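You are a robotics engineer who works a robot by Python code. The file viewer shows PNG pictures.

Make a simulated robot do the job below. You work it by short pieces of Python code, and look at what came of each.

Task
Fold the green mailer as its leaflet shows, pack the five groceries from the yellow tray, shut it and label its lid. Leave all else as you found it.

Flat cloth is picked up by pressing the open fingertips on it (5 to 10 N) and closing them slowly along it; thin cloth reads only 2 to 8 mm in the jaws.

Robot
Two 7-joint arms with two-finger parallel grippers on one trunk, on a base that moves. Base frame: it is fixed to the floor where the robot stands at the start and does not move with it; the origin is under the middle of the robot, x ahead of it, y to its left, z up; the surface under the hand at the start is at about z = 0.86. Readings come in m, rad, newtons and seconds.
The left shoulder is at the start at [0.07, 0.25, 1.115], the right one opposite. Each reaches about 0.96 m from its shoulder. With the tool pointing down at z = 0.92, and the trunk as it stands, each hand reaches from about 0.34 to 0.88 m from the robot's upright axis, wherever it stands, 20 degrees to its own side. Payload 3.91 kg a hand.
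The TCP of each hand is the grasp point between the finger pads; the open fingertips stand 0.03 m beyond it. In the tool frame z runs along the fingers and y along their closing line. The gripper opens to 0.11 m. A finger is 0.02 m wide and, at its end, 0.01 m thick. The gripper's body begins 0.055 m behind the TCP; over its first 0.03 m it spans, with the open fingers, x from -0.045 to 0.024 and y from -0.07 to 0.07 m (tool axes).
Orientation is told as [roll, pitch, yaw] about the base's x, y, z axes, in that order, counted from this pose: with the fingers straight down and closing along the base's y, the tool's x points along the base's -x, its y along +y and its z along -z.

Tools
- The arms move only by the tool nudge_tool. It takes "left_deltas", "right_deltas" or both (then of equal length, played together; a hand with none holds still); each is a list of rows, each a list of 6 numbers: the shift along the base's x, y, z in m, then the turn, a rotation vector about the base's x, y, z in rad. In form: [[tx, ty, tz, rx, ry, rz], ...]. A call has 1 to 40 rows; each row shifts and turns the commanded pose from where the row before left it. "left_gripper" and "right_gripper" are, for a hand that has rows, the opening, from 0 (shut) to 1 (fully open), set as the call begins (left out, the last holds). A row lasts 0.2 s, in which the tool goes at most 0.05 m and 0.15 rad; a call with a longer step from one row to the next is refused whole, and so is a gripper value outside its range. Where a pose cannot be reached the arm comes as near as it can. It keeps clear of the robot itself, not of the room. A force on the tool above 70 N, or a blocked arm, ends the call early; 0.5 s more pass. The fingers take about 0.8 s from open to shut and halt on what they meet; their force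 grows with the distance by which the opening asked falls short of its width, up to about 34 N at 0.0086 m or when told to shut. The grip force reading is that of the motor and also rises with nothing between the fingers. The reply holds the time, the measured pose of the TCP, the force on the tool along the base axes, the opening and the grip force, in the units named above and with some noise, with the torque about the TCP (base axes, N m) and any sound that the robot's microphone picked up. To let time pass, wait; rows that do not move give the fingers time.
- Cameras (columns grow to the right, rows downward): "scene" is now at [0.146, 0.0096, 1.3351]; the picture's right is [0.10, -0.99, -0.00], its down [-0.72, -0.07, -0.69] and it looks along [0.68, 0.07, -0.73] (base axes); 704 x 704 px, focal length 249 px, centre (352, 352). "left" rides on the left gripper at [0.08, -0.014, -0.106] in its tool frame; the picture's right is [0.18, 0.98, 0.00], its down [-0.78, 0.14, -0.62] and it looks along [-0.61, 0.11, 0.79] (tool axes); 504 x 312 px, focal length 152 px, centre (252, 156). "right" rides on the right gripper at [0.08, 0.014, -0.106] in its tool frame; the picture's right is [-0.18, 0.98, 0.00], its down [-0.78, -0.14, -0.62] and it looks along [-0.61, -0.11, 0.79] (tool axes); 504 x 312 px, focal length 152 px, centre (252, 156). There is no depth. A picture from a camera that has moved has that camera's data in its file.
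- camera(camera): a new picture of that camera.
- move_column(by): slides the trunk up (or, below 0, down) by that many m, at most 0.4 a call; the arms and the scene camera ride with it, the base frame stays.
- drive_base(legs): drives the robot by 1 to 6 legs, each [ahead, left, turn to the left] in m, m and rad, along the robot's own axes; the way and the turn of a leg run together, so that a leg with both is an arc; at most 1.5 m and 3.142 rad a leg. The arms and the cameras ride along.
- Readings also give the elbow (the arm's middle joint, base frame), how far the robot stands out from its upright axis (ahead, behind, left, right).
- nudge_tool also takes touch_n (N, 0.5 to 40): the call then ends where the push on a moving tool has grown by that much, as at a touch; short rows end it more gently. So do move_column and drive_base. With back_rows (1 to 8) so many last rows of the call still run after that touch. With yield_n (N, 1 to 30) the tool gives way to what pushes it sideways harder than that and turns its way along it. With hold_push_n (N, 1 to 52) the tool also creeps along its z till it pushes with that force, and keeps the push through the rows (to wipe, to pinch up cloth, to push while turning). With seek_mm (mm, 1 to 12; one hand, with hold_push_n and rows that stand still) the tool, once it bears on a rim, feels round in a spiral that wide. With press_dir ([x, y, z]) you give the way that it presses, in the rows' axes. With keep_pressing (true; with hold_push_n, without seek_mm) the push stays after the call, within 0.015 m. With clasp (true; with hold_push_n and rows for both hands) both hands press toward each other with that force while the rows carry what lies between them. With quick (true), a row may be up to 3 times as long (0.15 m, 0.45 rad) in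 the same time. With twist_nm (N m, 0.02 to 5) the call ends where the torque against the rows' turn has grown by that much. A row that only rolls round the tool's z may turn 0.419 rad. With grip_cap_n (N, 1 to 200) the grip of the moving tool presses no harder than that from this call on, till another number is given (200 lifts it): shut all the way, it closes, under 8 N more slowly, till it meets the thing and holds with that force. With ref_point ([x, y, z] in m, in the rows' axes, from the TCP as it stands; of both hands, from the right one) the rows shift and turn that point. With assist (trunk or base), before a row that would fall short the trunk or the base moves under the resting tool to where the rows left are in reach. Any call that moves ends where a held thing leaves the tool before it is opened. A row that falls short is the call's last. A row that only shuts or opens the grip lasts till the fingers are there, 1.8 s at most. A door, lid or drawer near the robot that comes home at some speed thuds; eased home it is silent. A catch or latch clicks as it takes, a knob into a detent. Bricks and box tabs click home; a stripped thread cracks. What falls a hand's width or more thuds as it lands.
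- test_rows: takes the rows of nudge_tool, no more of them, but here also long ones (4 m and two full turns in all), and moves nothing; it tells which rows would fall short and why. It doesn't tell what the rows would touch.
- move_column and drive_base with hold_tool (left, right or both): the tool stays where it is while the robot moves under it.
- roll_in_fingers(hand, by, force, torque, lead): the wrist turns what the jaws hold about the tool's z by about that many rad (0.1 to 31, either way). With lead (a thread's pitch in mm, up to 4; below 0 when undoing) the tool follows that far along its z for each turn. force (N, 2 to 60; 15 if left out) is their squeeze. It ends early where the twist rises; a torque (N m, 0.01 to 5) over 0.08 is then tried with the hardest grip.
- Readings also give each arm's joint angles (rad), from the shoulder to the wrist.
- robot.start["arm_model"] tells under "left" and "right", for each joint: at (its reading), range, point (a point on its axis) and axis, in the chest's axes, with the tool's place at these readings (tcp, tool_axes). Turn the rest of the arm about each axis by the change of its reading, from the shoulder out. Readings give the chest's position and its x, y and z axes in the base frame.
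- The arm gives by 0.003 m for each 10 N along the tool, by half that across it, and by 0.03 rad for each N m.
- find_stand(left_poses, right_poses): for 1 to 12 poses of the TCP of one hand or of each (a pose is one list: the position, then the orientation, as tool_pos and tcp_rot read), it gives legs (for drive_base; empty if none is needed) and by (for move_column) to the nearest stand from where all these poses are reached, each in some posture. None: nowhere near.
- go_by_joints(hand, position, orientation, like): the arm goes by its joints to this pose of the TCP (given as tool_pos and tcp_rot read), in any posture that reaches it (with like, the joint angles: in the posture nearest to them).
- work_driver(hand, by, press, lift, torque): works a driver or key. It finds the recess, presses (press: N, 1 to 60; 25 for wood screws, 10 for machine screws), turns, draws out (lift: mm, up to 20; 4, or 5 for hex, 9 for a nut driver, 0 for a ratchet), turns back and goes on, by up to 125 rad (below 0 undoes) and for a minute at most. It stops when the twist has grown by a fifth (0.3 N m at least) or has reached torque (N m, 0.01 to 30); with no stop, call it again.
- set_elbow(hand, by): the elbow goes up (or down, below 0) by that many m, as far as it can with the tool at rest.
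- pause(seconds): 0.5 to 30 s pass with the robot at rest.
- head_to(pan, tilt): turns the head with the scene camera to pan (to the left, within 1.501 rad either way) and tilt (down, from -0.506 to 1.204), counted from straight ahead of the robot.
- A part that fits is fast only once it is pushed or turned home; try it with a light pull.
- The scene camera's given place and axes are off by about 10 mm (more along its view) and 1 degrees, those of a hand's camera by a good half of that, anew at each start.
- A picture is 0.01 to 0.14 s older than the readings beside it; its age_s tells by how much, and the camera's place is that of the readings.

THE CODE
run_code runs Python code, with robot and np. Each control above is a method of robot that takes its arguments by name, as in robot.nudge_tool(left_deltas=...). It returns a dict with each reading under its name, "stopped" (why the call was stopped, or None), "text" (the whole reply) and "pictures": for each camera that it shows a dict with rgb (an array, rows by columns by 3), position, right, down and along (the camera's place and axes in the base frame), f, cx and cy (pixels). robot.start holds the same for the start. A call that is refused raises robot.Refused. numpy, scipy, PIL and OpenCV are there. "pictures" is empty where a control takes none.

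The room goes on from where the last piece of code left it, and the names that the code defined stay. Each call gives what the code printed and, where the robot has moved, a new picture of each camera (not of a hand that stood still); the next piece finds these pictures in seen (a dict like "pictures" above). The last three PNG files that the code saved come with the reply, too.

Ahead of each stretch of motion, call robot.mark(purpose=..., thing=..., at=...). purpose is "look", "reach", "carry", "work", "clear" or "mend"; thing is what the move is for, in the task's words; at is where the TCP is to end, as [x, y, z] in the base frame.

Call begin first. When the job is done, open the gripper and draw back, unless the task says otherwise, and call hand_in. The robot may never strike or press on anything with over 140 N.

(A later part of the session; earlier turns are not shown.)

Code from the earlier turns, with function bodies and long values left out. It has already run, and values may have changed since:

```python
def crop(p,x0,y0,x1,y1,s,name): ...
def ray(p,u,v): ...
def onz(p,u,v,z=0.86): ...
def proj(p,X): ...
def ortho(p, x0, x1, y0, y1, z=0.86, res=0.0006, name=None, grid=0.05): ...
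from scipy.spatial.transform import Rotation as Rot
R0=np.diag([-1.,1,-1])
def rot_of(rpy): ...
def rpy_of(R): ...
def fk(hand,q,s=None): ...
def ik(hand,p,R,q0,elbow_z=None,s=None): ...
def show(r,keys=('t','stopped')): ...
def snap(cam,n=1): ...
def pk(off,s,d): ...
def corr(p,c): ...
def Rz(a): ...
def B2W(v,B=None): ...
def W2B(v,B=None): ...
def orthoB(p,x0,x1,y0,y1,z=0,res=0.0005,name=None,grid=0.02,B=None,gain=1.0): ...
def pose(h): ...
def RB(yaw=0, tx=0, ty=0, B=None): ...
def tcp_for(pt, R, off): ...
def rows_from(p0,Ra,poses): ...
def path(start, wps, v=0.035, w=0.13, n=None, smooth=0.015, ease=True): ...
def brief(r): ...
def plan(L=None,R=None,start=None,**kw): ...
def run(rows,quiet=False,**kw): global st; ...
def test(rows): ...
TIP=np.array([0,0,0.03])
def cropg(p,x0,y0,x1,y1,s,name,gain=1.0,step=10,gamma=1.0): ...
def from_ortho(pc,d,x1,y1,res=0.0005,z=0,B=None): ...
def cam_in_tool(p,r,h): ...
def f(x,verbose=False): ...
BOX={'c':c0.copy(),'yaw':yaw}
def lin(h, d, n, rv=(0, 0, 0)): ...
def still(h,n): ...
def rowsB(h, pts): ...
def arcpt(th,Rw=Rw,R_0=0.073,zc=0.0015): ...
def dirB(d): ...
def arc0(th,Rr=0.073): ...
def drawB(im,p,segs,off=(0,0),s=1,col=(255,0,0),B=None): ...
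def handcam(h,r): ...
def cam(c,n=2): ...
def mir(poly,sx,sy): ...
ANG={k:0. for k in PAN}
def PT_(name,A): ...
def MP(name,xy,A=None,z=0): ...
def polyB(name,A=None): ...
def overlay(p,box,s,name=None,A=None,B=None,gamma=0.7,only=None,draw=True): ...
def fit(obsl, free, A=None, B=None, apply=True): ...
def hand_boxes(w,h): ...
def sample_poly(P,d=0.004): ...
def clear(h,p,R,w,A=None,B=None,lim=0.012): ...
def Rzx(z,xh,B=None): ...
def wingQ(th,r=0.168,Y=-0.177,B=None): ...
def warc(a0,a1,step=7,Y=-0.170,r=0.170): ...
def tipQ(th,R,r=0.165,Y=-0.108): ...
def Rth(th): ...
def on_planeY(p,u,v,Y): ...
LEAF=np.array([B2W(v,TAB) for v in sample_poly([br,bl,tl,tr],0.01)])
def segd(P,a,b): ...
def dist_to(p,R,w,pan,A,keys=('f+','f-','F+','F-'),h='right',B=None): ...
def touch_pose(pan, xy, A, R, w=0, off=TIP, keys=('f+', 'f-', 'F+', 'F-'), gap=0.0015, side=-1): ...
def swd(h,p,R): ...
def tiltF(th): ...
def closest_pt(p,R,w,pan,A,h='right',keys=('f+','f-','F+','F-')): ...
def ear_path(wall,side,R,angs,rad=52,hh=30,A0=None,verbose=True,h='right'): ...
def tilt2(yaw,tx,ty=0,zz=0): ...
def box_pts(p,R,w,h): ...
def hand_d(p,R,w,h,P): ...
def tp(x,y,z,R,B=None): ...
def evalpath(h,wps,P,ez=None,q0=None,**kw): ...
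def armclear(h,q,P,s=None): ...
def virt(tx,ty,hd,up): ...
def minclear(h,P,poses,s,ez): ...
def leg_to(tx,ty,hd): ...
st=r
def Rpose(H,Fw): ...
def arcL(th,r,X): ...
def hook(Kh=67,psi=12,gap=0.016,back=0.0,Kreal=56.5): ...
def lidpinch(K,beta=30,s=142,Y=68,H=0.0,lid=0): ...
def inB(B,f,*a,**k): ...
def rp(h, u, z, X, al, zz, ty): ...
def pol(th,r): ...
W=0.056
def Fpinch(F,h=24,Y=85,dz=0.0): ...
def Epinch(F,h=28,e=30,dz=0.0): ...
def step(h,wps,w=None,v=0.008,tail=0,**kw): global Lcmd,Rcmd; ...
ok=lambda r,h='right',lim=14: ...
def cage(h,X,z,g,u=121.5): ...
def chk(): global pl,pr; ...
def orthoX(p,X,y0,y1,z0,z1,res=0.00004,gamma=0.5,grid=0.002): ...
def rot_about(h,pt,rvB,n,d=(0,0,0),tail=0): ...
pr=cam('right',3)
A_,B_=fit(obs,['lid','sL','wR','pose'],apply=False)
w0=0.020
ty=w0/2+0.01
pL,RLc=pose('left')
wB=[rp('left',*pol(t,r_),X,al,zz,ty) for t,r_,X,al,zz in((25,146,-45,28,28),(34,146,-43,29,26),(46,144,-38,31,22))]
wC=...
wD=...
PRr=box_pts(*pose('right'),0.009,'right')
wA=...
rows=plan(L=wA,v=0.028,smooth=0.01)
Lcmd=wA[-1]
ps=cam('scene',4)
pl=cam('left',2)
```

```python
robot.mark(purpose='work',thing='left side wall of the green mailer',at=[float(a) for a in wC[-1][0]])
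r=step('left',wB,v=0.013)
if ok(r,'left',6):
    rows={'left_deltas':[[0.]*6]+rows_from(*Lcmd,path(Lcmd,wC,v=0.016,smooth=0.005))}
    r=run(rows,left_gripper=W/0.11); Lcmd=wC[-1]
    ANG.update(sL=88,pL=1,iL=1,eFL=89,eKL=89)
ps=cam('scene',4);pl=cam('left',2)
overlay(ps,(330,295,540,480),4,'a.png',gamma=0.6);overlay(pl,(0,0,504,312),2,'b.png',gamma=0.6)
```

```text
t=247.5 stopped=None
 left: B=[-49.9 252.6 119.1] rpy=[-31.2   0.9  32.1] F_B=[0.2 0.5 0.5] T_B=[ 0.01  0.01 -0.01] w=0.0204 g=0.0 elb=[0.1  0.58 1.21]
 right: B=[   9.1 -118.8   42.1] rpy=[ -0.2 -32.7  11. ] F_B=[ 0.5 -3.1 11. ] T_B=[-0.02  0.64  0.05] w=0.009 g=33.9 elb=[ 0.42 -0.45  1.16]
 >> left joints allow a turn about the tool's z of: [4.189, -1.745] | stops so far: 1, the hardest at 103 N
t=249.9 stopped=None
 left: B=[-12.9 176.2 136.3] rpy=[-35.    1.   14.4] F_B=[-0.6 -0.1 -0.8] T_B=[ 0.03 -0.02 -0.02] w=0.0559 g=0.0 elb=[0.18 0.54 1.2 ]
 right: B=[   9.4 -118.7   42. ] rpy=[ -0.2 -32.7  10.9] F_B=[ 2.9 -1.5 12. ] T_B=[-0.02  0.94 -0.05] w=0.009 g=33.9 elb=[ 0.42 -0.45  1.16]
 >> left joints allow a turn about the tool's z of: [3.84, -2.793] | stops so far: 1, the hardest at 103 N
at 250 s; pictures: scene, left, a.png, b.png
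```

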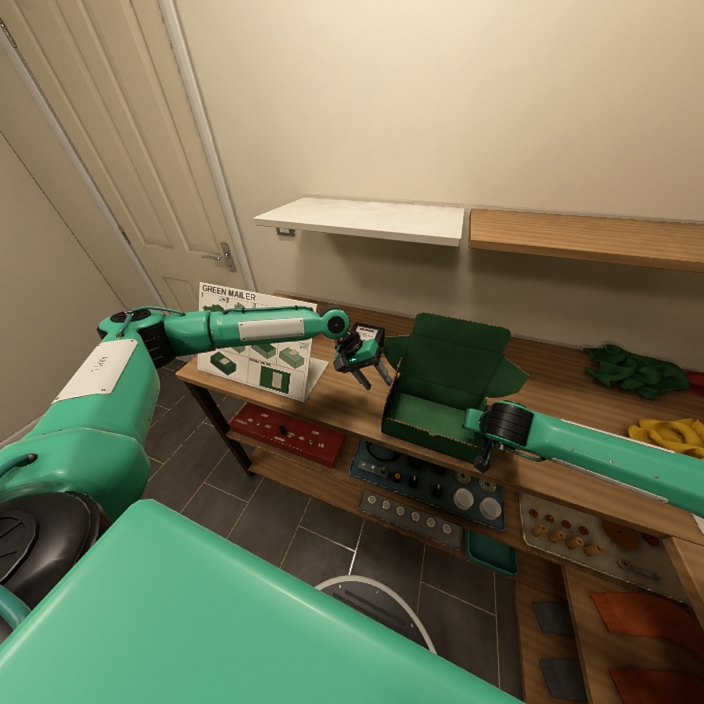

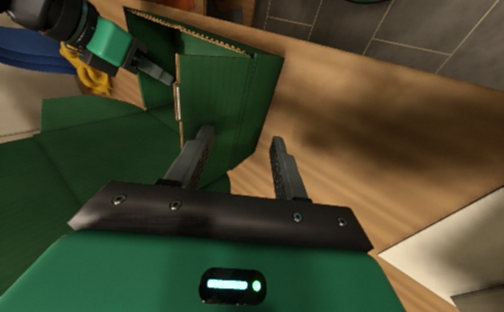

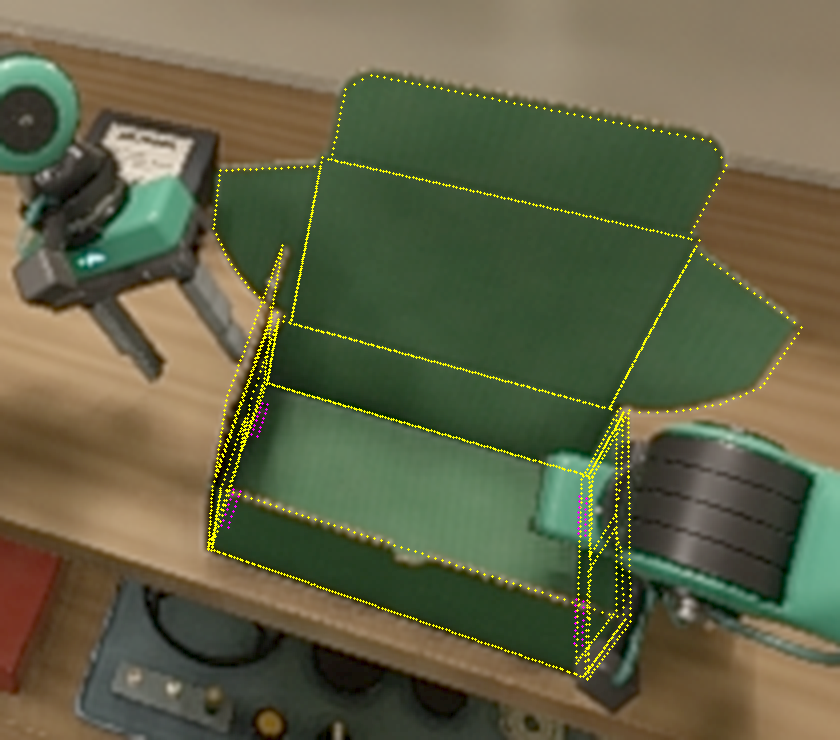

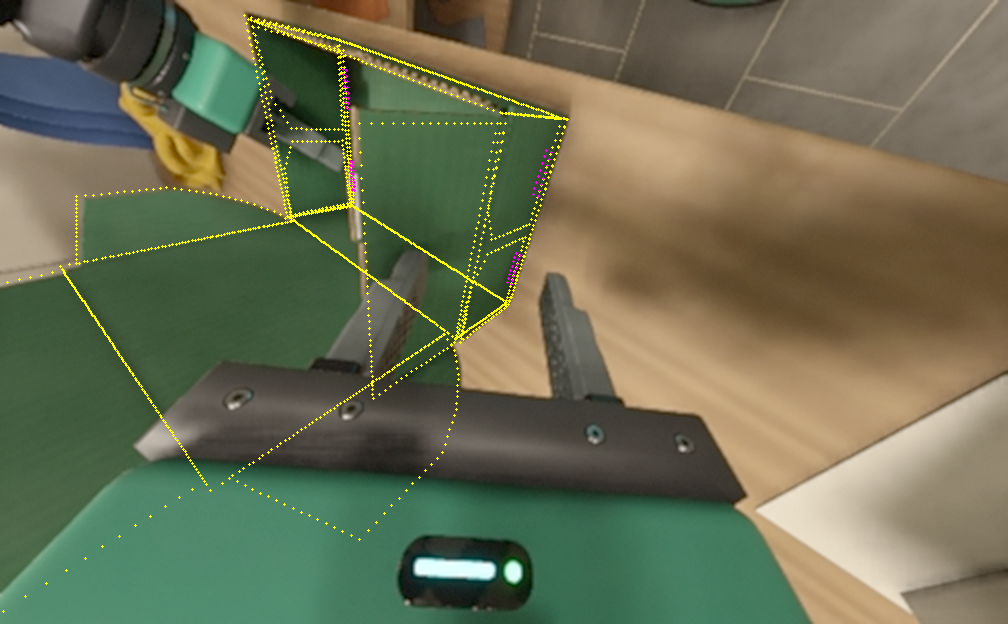

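```python
robot.mark(purpose='work',thing='left inner wall of the green mailer',at=[float(a) for a in rp('left',114,14,-8,0,0,0.005)[0]])
r=step('left',wD,v=0.012)
if ok(r,'left',8): r=step('left',[rp('left',86,27,-6,0,0,0.022)],w=0.044)
if ok(r,'left',8): r=step('left',[rp('left',100,17,-4,0,0,0.017)],w=0.034)
ANG.update(sL=87,pL=75,iL=88)
ps=cam('scene',4);pl=cam('left',4)
overlay(ps,(330,295,540,480),4,'a.png',gamma=0.6);overlay(pl,(130,20,380,200),4,'b.png',gamma=0.55)
```

```text
t=252.3 stopped=None
 left: B=[ -6.2 100.2  71.2] rpy=[-0.3  0.6 10.9] F_B=[ 0.1 -1.1  1.8] T_B=[-0.07 -0.05  0.05] w=0.0562 g=0.5 elb=[0.3  0.43 1.23]
 right: B=[   9.1 -119.3   41.8] rpy=[ -0.1 -32.4  10.9] F_B=[-0.6 -0.9 10.8] T_B=[ 0.01  0.69 -0.02] w=0.009 g=34.6 elb=[ 0.42 -0.45  1.15]
 >> left joints allow a turn about the tool's z of: [4.189, -1.745] | stops so far: 1, the hardest at 103 N
t=253.4 stopped=None
 left: B=[ -5.7 106.4  58.1] rpy=[ 0.1  0.9 10.9] F_B=[-0.4 -1.2  1.5] T_B=[-0.1  -0.04 -0.02] w=0.0443 g=0.8 elb=[0.3  0.43 1.22]
 right: B=[   9.  -117.9   41.8] rpy=[ -0.1 -32.7  10.9] F_B=[-0.1 -0.3 10.8] T_B=[-0.02  0.17 -0.09] w=0.009 g=33.9 elb=[ 0.42 -0.45  1.15]
 >> left joints allow a turn about the tool's z of: [4.189, -1.745] | stops so far: 1, the hardest at 103 N
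t=254.2 stopped=None
 left: B=[ -3.6 113.   47.3] rpy=[-0.1  0.9 10.8] F_B=[-0.7 -3.2  2.9] T_B=[-0.15  0.02 -0.01] w=0.0345 g=1.4 elb=[0.3  0.43 1.22]
 right: B=[   9.  -118.    41.8] rpy=[ -0.1 -32.7  10.9] F_B=[ 0.7 -0.6 10.5] T_B=[ 0.02  0.35 -0.1 ] w=0.009 g=34.2 elb=[ 0.42 -0.45  1.15]
 >> left joints allow a turn about the tool's z of: [4.014, -1.745] | stops so far: 1, the hardest at 103 N
at 254 s; pictures: scene, left, a.png, b.png
```

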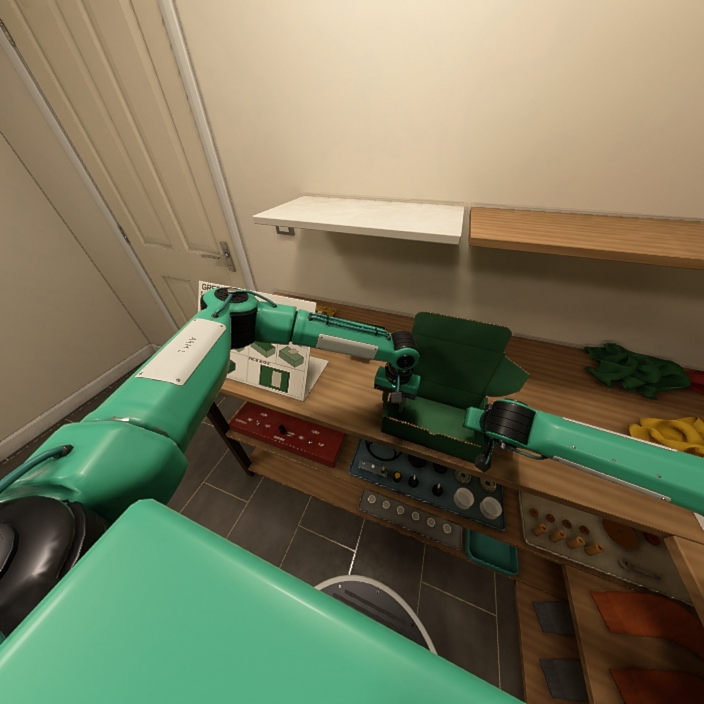

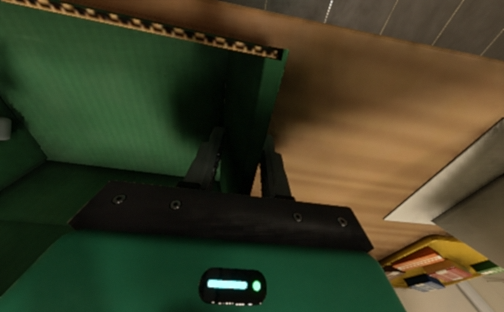

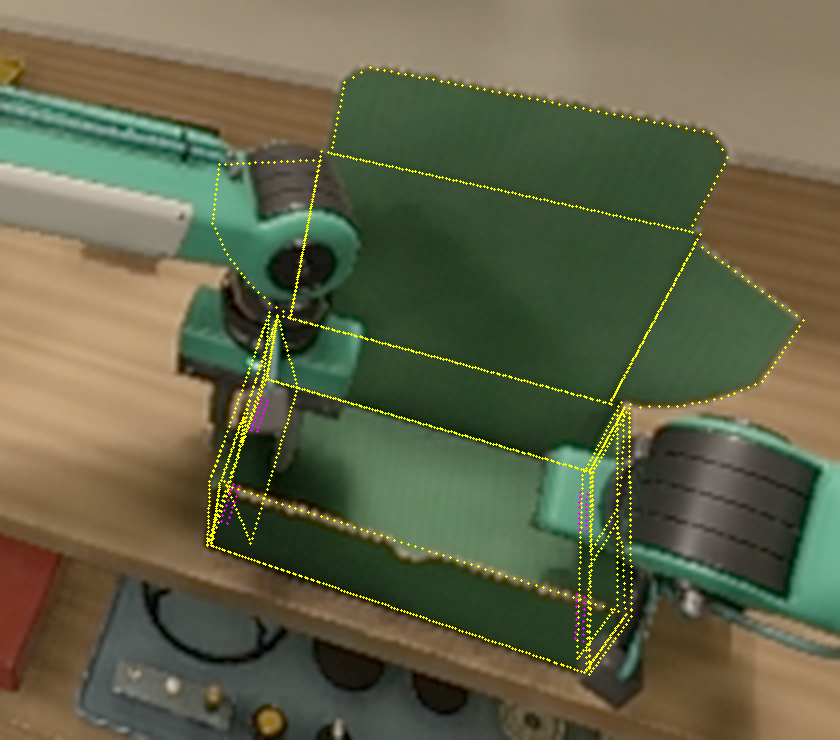

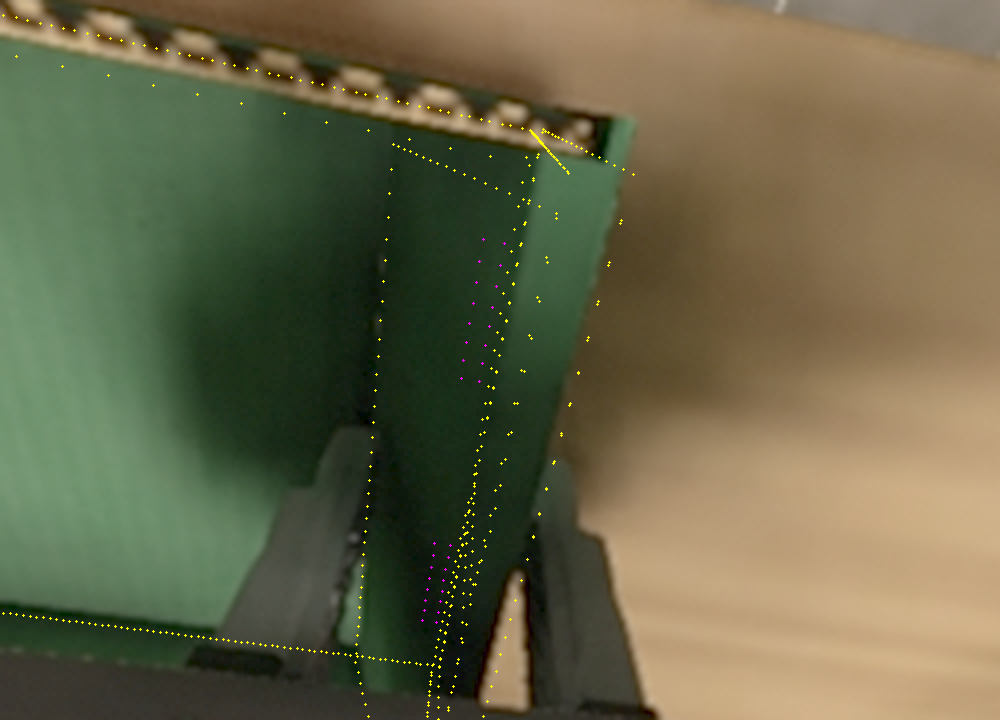

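```python
BOX['c']=B2W([0,0.0025,0])
pL,RLc=pose('left'); Lcmd=(pL+Rz(BOX['yaw'])@np.array([0,0.0015,-0.0005]),RLc)
def RLp(roll,pitch): return Rz(BOX['yaw'])@Rot.from_rotvec(np.radians([roll,0,0])).as_matrix()@Rot.from_rotvec(np.radians([0,-pitch,0])).as_matrix()@R0
def footpose(X,u,z,roll,pitch,w): R=RLp(roll,pitch); return tcp_for(B2W([X/1000,u/1000,z/1000]),R,[0,-w/2,0.03]),R
wF=[footpose(8,111,19,3,13,0.0166),footpose(23,116.8,22,8,31,0.0166)]
print(clear('left',*wF[-1],0.0166,dict(ANG,sL=90,pL=60,iL=120),lim=0.006)); test(plan(L=wF))
r=run({'left_deltas':rows_from(*Lcmd,path(Lcmd,wF,v=0.012,w=0.11,smooth=0.003))}); Lcmd=wF[-1]
if ok(r,'left',8): r=run(still('left',4),left_gripper=0.0135/0.11)
def chkL():
    global pl,pr,ps
    p,R=pose('left'); w=st['left_gripper_width']; print('foot',(W2B(p+R@np.array([0,-w/2,0.03]))*1000).round(1),'palm edge',(W2B(p+R@np.array([0.024,0,-0.055]))*1000).round(1))
    pl=cam('left',6);ps=cam('scene',8)
    cropg(pl,230,110,330,200,10,'c.png',gamma=0.5);cropg(ps,370,375,440,445,12,'a.png',gamma=0.55)
chkL()
```

```text
{'f-:eKL': 4, 'f-:sL': 5, 'F+:sL': 3, 'F+:pL': 3, 'body:pL': 5, 'f-:iL': -1, 'F-:iL': 2, 'body:iL': 5}
{'left_deltas': 6} every row is in reach
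t=256.1 stopped=None
 left: B=[  3.3 116.3  50. ] rpy=[  8.  -30.2   5.9] F_B=[ -7.7 -15.4   2.9] T_B=[-0.53  0.2  -0.17] w=0.0365 g=7.2 elb=[0.3  0.44 1.23]
 right: B=[   9.9 -117.7   41.9] rpy=[ -1.1 -32.2   9.3] F_B=[ 5.2 11.6  9.1] T_B=[-0.57  0.85 -1.27] w=0.0096 g=34.2 elb=[ 0.42 -0.44  1.15]
 >> left joints allow a turn about the tool's z of: [4.887, -2.793] | stops so far: 1, the hardest at 103 N
foot [ 18.3 101.   22.2] palm edge [-45.3 112.7  85.1]
at 256 s; pictures: scene, right, left, c.png, a.png
```

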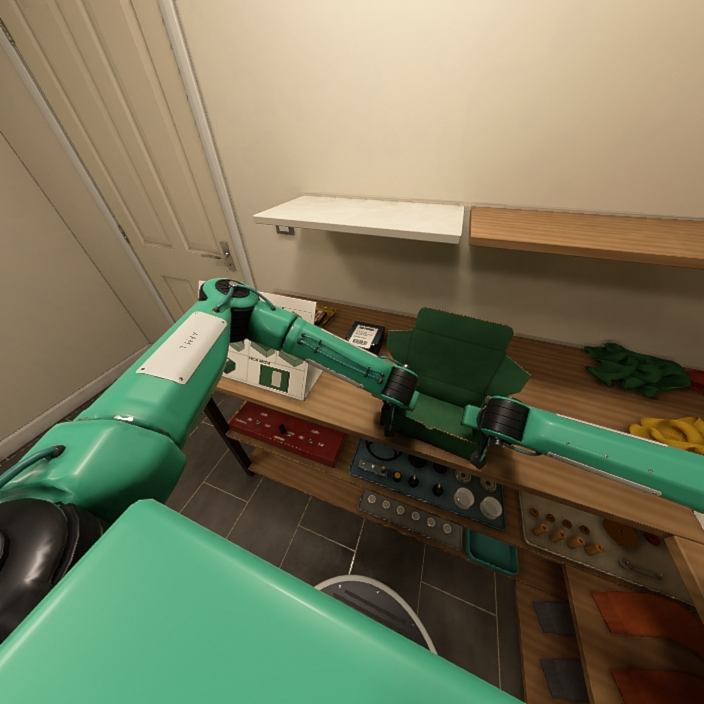

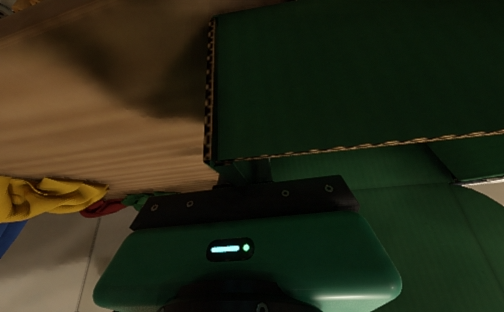

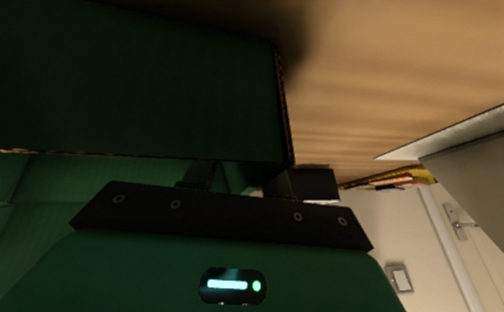

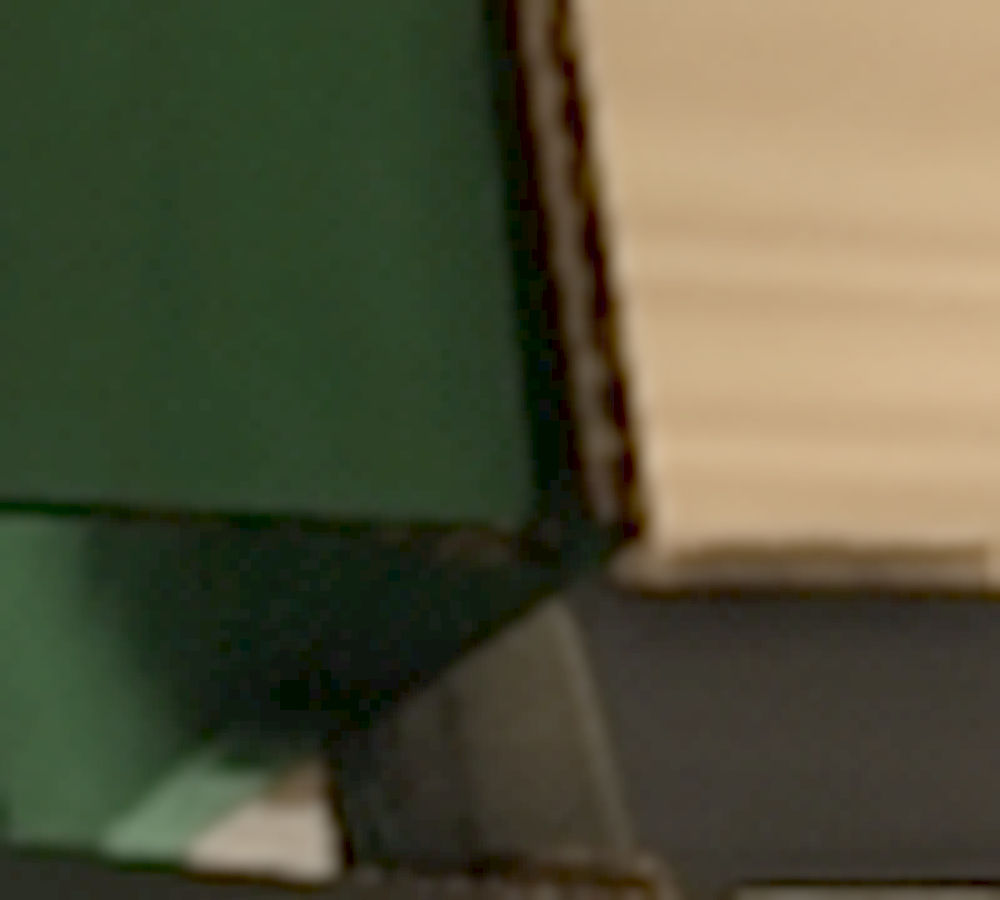

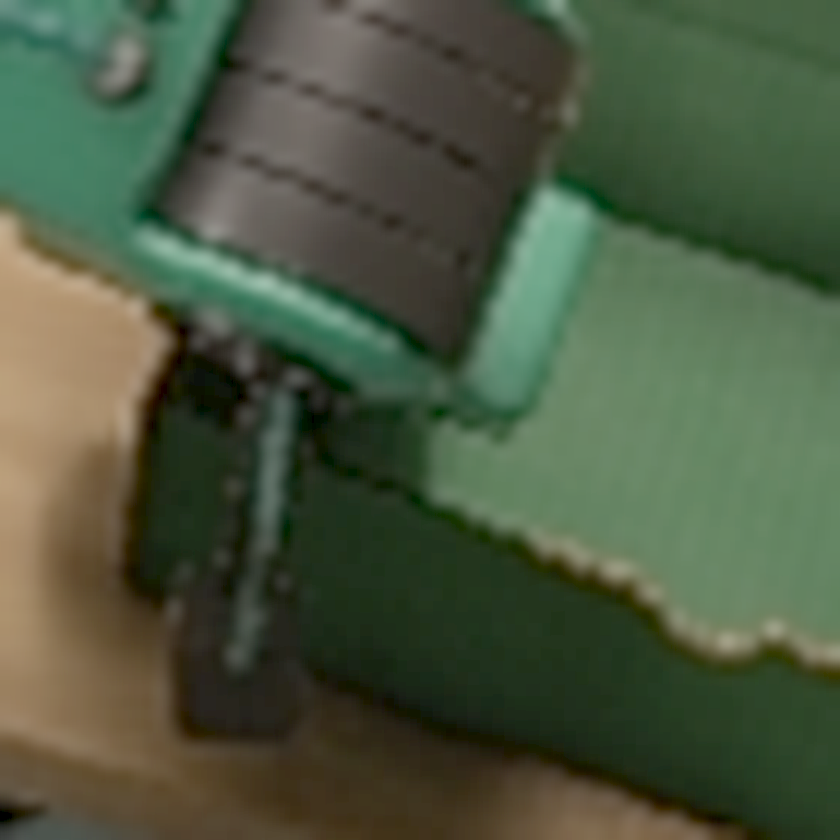

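```python
rows=rowsB('left',[[-0.002,-0.001,0.001],[-0.003,-0.001,0.002],[-0.003,-0.001,0.003],[-0.003,-0.001,0.003],[-0.003,-0.001,0.003],[-0.003,-0.001,0.003]])
r=run(rows,left_gripper=0.0135/0.11); chkL()
```

```text
t=257.4 stopped=None
 left: B=[  2.8 122.7  50.9] rpy=[  8.4 -30.4   5.4] F_B=[-5.6 -1.7  4.5] T_B=[-0.51 -0.12 -0.33] w=0.0163 g=9.9 elb=[0.3  0.44 1.23]
 right: B=[  10.3 -119.8   41.9] rpy=[ -1.  -32.3   9.7] F_B=[5.4 4.5 7.4] T_B=[-0.48  0.37 -1.02] w=0.0096 g=33.8 elb=[ 0.42 -0.44  1.15]
 >> left joints allow a turn about the tool's z of: [4.887, -2.793] | stops so far: 1, the hardest at 103 N
foot [ 18.  117.6  24.3] palm edge [-46.  119.1  85.8]
at 257 s; pictures: scene, left, c.png, a.png
```

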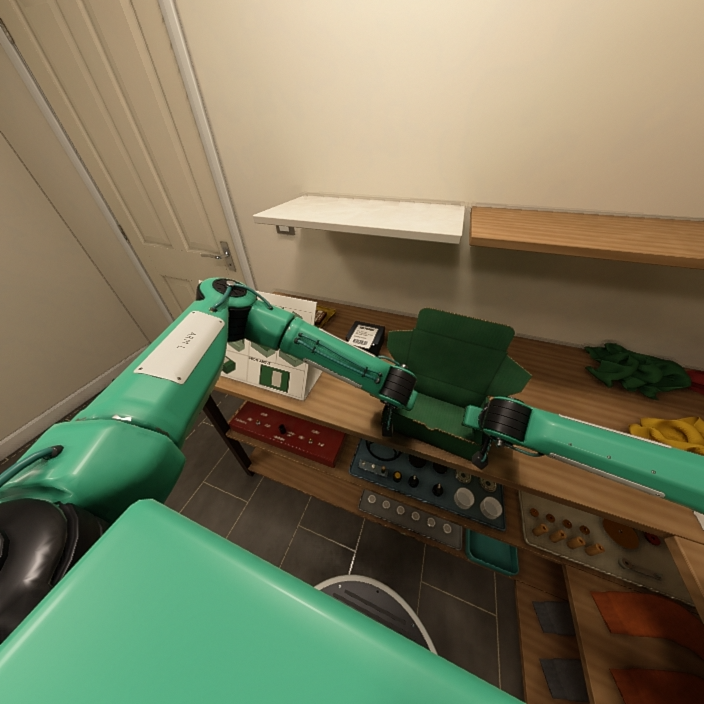

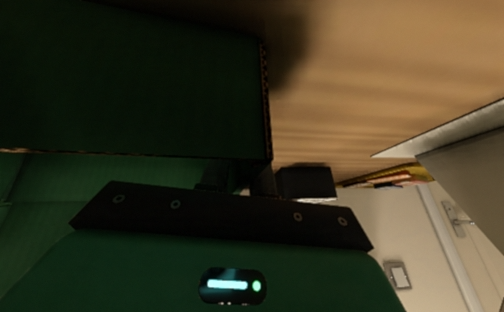

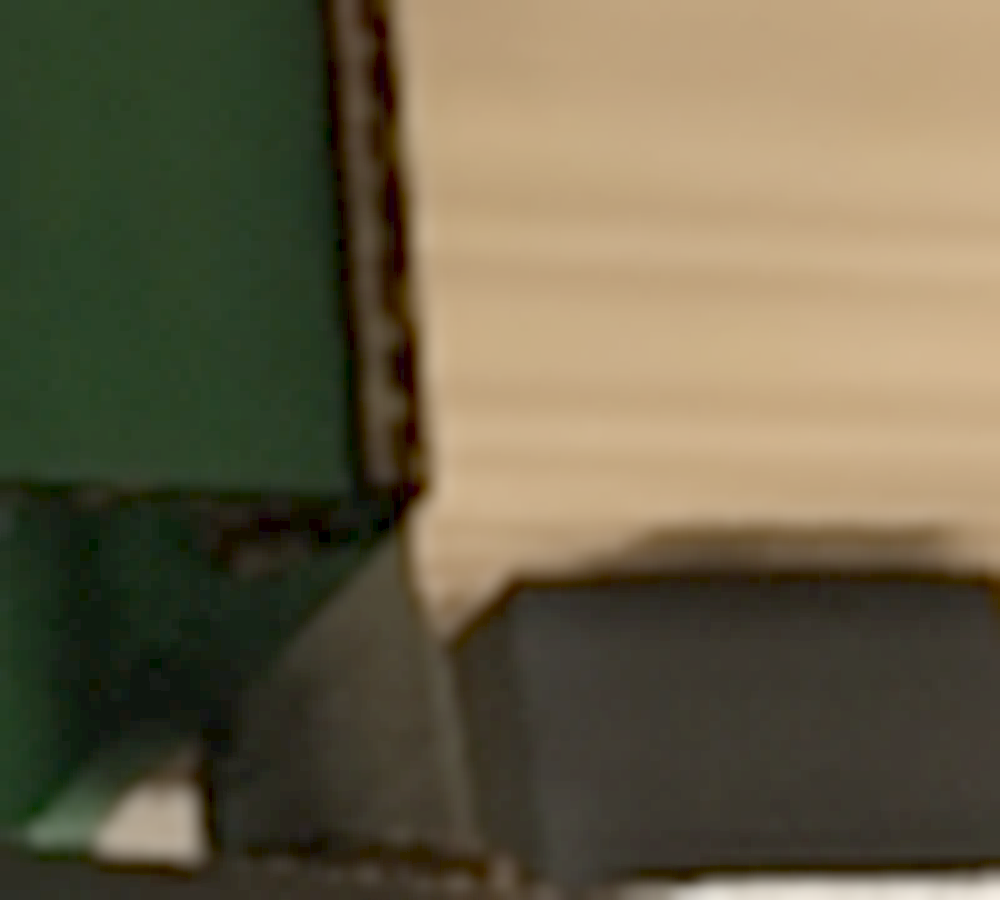

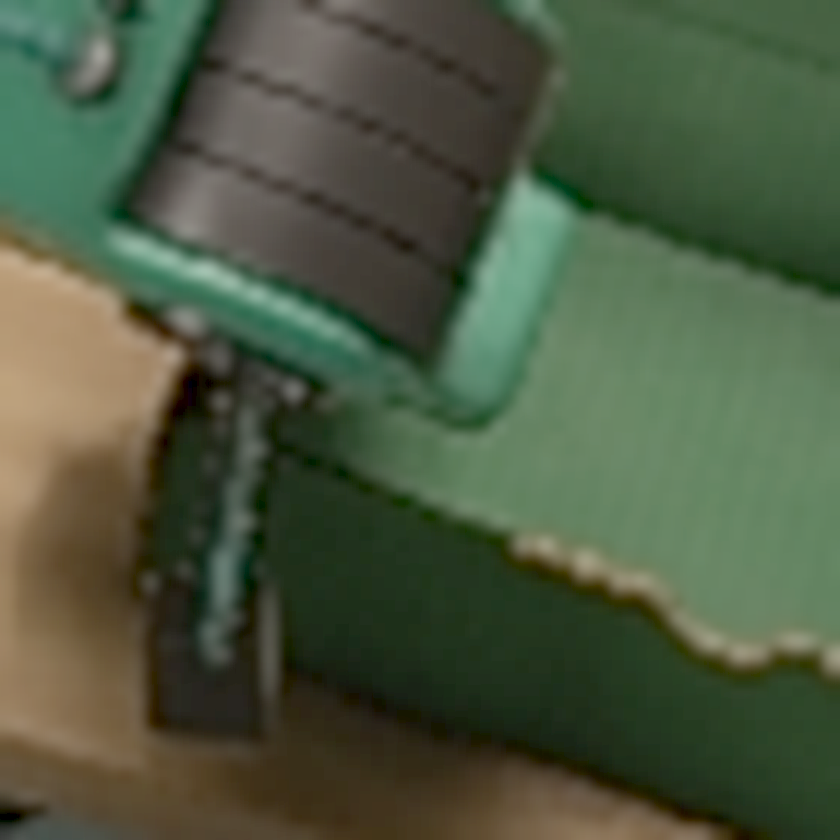

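```python
rows=rowsB('left',[[0,0,-z/1000] for z in(3,7,10,12.5,15,17,19,21,21,21)])
r=run(rows); chkL()
```

```text
t=259.5 stopped=None
 left: B=[  3.4 122.9  39.6] rpy=[  7.7 -30.3   5.5] F_B=[-2.   4.  26.8] T_B=[-0.77  0.53 -0.58] w=0.0175 g=12.6 elb=[0.29 0.44 1.22]
 right: B=[  10.3 -120.1   41.9] rpy=[ -1.1 -32.2   9.6] F_B=[7.8 4.8 8. ] T_B=[-0.53  0.57 -1.12] w=0.0096 g=34.4 elb=[ 0.42 -0.44  1.15]
 >> left joints allow a turn about the tool's z of: [4.887, -2.793] | heard: click, click | stops so far: 1, the hardest at 103 N
foot [ 18.5 116.8  13. ] palm edge [-45.3 119.9  74.6]
at 260 s; pictures: scene, left, c.png, a.png
```

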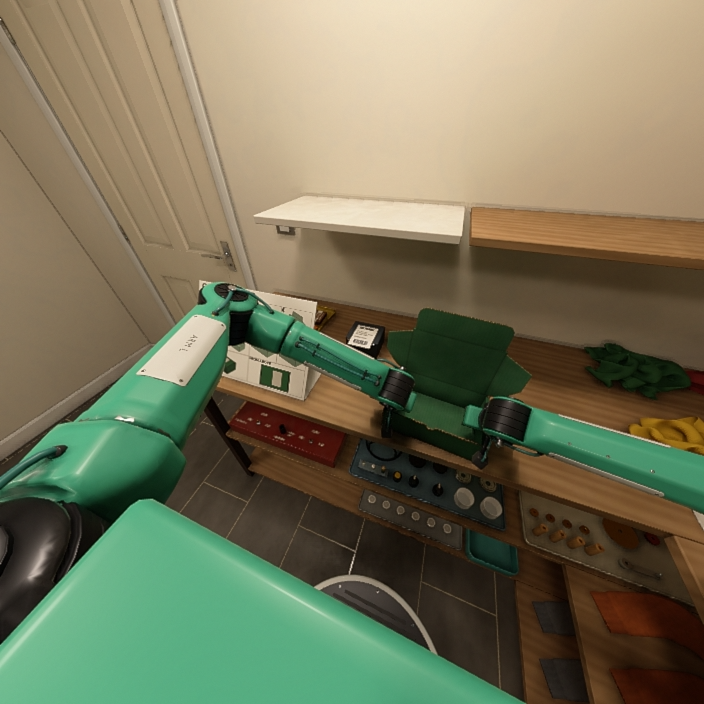

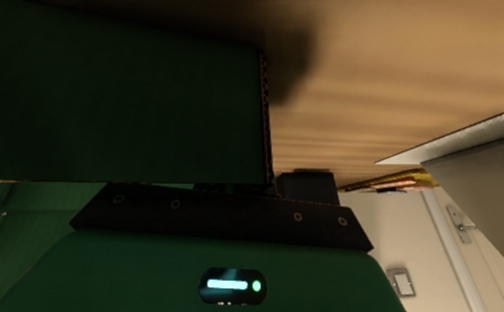

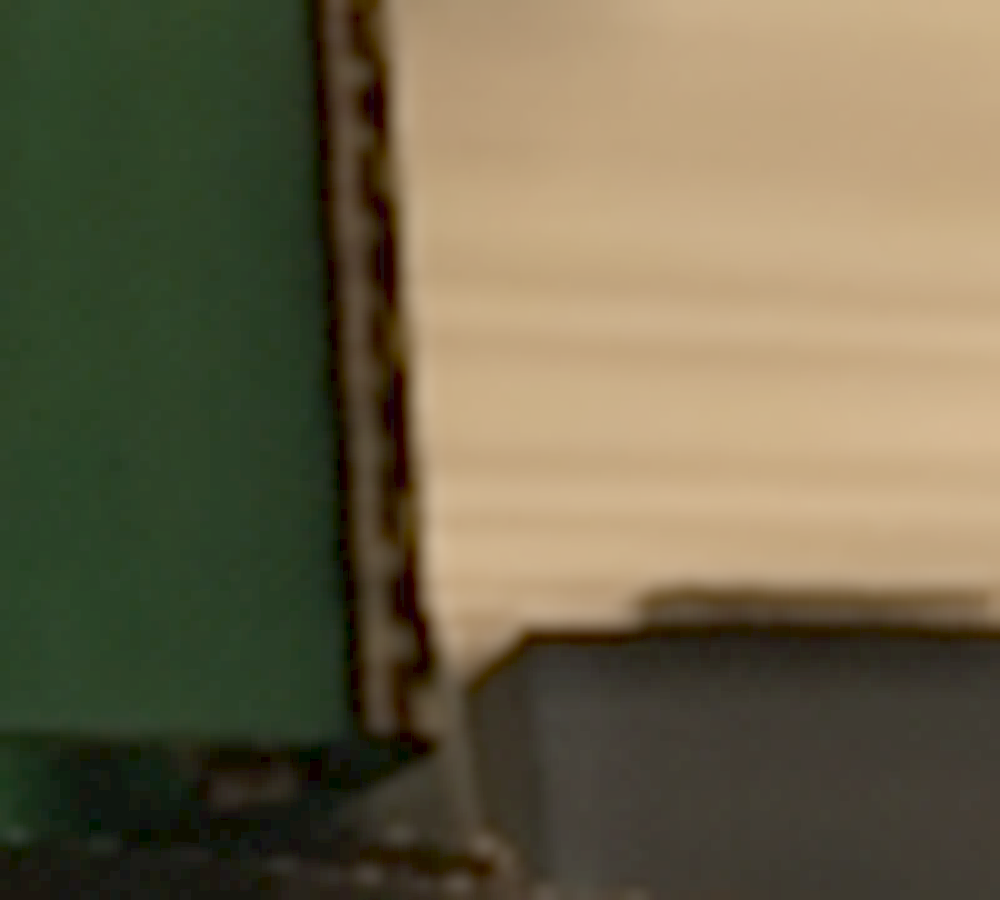

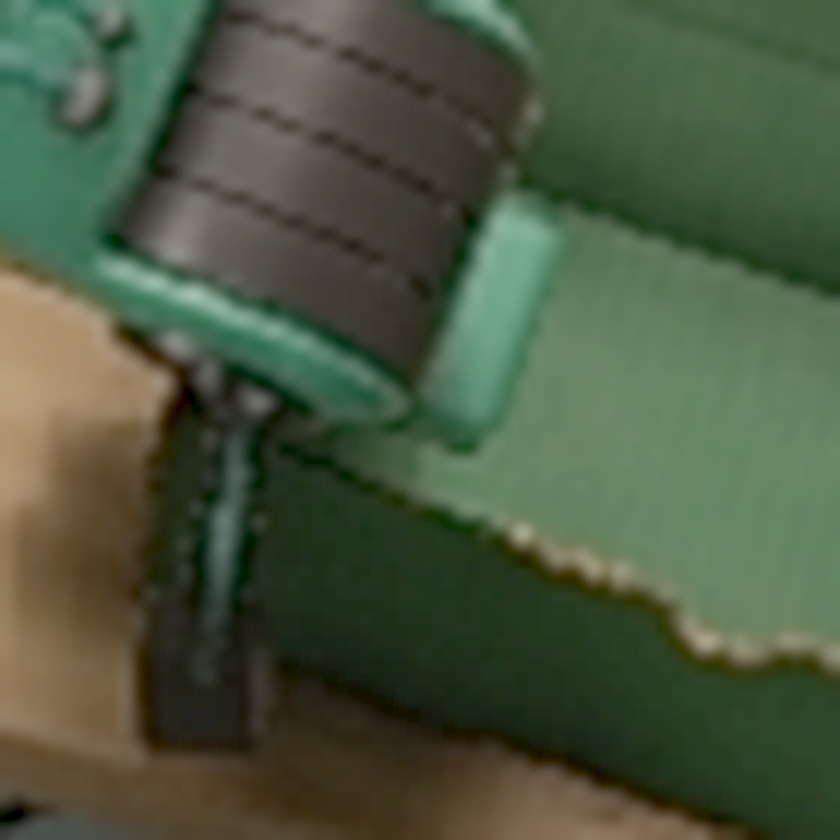

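```python
pR,RRc=pose('right')
tg=tp(-0.005,-0.117,0.024,RB(-1))
rr=[[0.]*6]+rows_from(pR+np.array([0,0,-0.003]),RRc,path((pR,RRc),[tp(0.012,-0.118,0.022,RB(-1,0,-18)),tg],v=0.015,w=0.125,smooth=0.003))
rl=[[0,0,0.002,0,0,0]]*2+[[0.]*6]*(len(rr)-2)
robot.mark(purpose='mend',thing='right inner wall of the green mailer',at=[float(a) for a in tg[0]])
r=run({'right_deltas':rr,'left_deltas':rl},right_gripper=0.034/0.11); Rcmd=tg
pr=cam('right',10); ANG.update(sL=90,pL=90,iL=90)
overlay(pr,(0,0,504,312),2,'a.png',gamma=0.55,only=['base','F','K'])
cropg(pr,200,55,290,185,7,'b.png',gamma=0.45); cropg(pr,400,90,500,190,9,'c.png',gamma=0.45)
```

```text
t=261.1 stopped=None
 left: B=[  3.4 122.7  39.4] rpy=[  7.7 -30.2   5.8] F_B=[-0.7  2.3 18.2] T_B=[-0.75  0.64 -0.51] w=0.0175 g=13.0 elb=[0.3  0.44 1.22]
 right: B=[  10.9 -119.1   42.5] rpy=[ -0.6 -32.    8.4] F_B=[-1.   0.7  1.3] T_B=[-0.01  0.05 -0.04] w=0.0341 g=0.1 elb=[ 0.42 -0.44  1.15]
 >> right hand out of reach, approached as far as the arm can: row 1 (row 1: the arm can't take that pose from this posture; short by 0.0 m and 0.052 rad) | left joints allow a turn about the tool's z of: [4.887, -2.793] | right joints allow a turn about the tool's z of: [5.236, -1.92] | stops so far: 1, the hardest at 103 N
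at 261 s; pictures: scene, right, a.png, b.png, c.png
```

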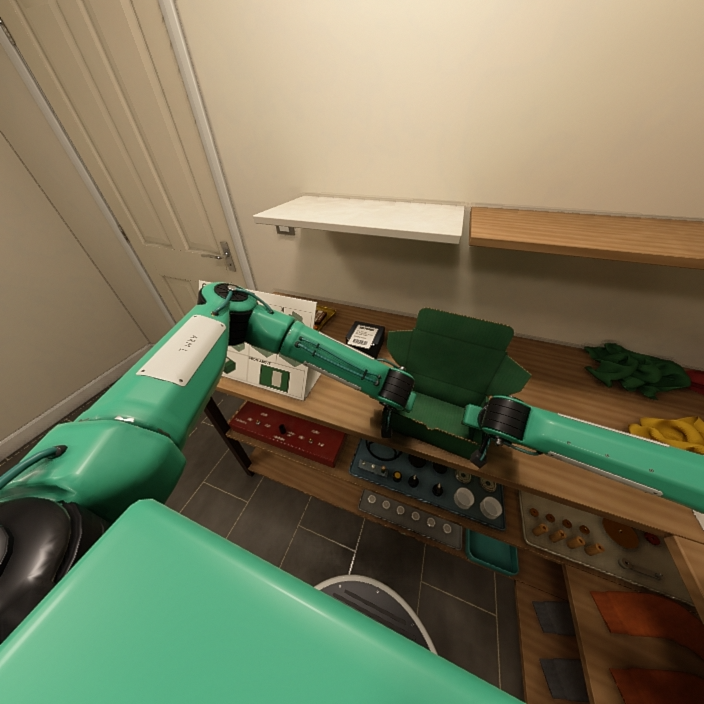

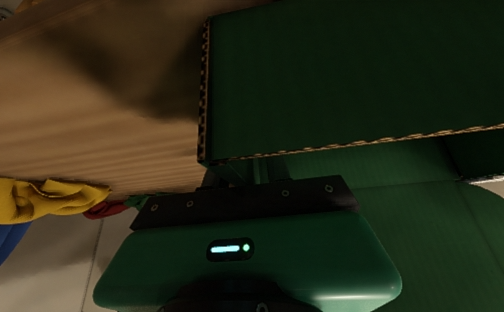

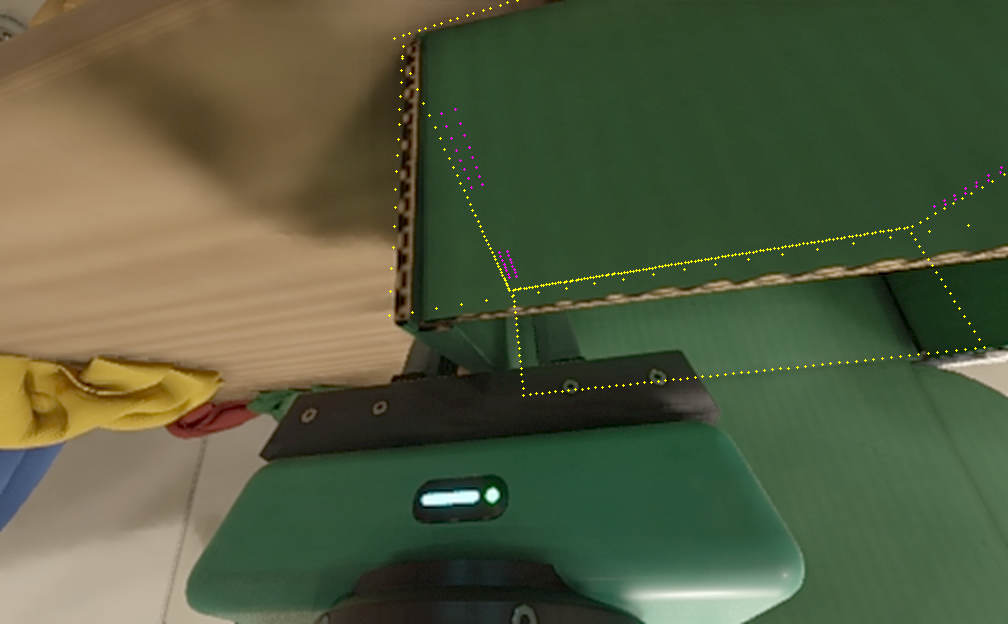

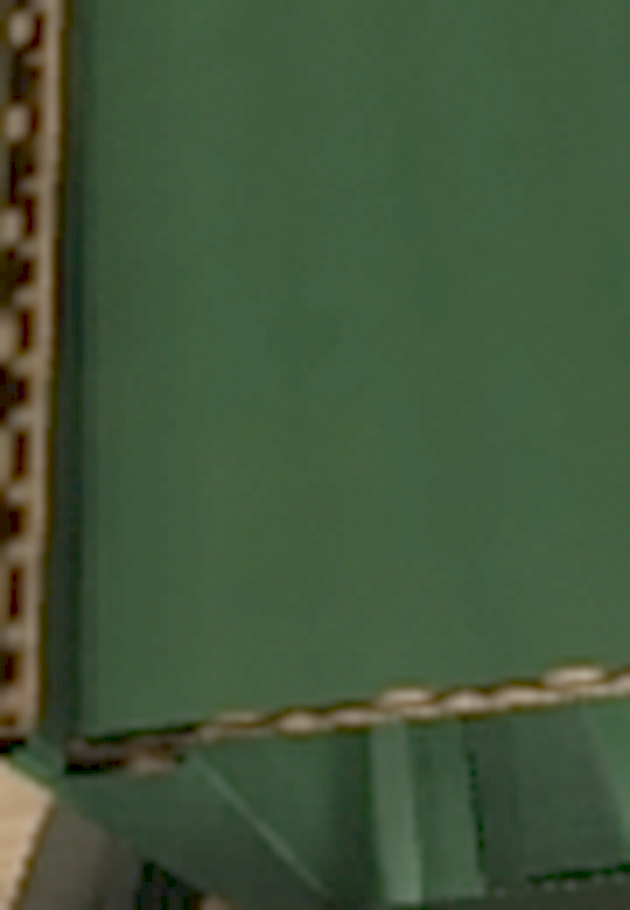

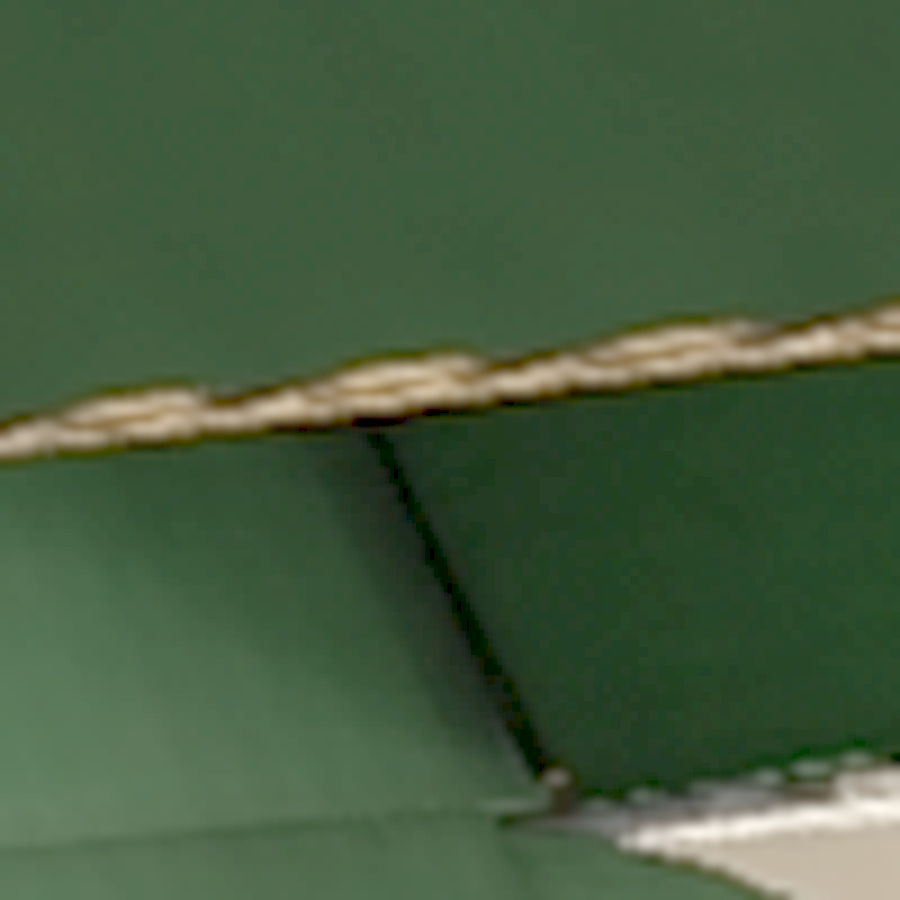

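```python
pR,RRc=pose('right')
tg=tp(-0.005,-0.116,0.024,RB(-1.5))
rows={'right_deltas':rows_from(pR,RRc,path((pR,RRc),[tp(0.012,-0.117,0.022,RB(-1.5,0,-18)),tg],v=0.015,w=0.125,smooth=0.003))}
test(rows)
r=run(rows); Rcmd=tg
pr=cam('right',10)
overlay(pr,(0,0,504,312),2,'a.png',gamma=0.55,only=['base','F','K'])
cropg(pr,200,55,290,185,7,'b.png',gamma=0.45); cropg(pr,400,90,500,190,9,'c.png',gamma=0.45)
```

```text
{'right_deltas': 6} every row is in reach
t=263.4 stopped=None
 left: B=[  3.2 122.7  39.2] rpy=[  7.7 -30.    5.7] F_B=[-0.6  3.4 20.5] T_B=[-0.68  1.2  -0.57] w=0.0175 g=13.6 elb=[0.29 0.44 1.22]
 right: B=[  -6.9 -119.3   49.3] rpy=[ 0.2 -0.3  9.5] F_B=[-0.6  0.1  0.3] T_B=[-0.02  0.    0.  ] w=0.0341 g=0.1 elb=[ 0.43 -0.43  1.17]
 >> right joints allow a turn about the tool's z of: [5.236, -0.873] | stops so far: 1, the hardest at 103 N
at 263 s; pictures: scene, right, a.png, b.png, c.png
```

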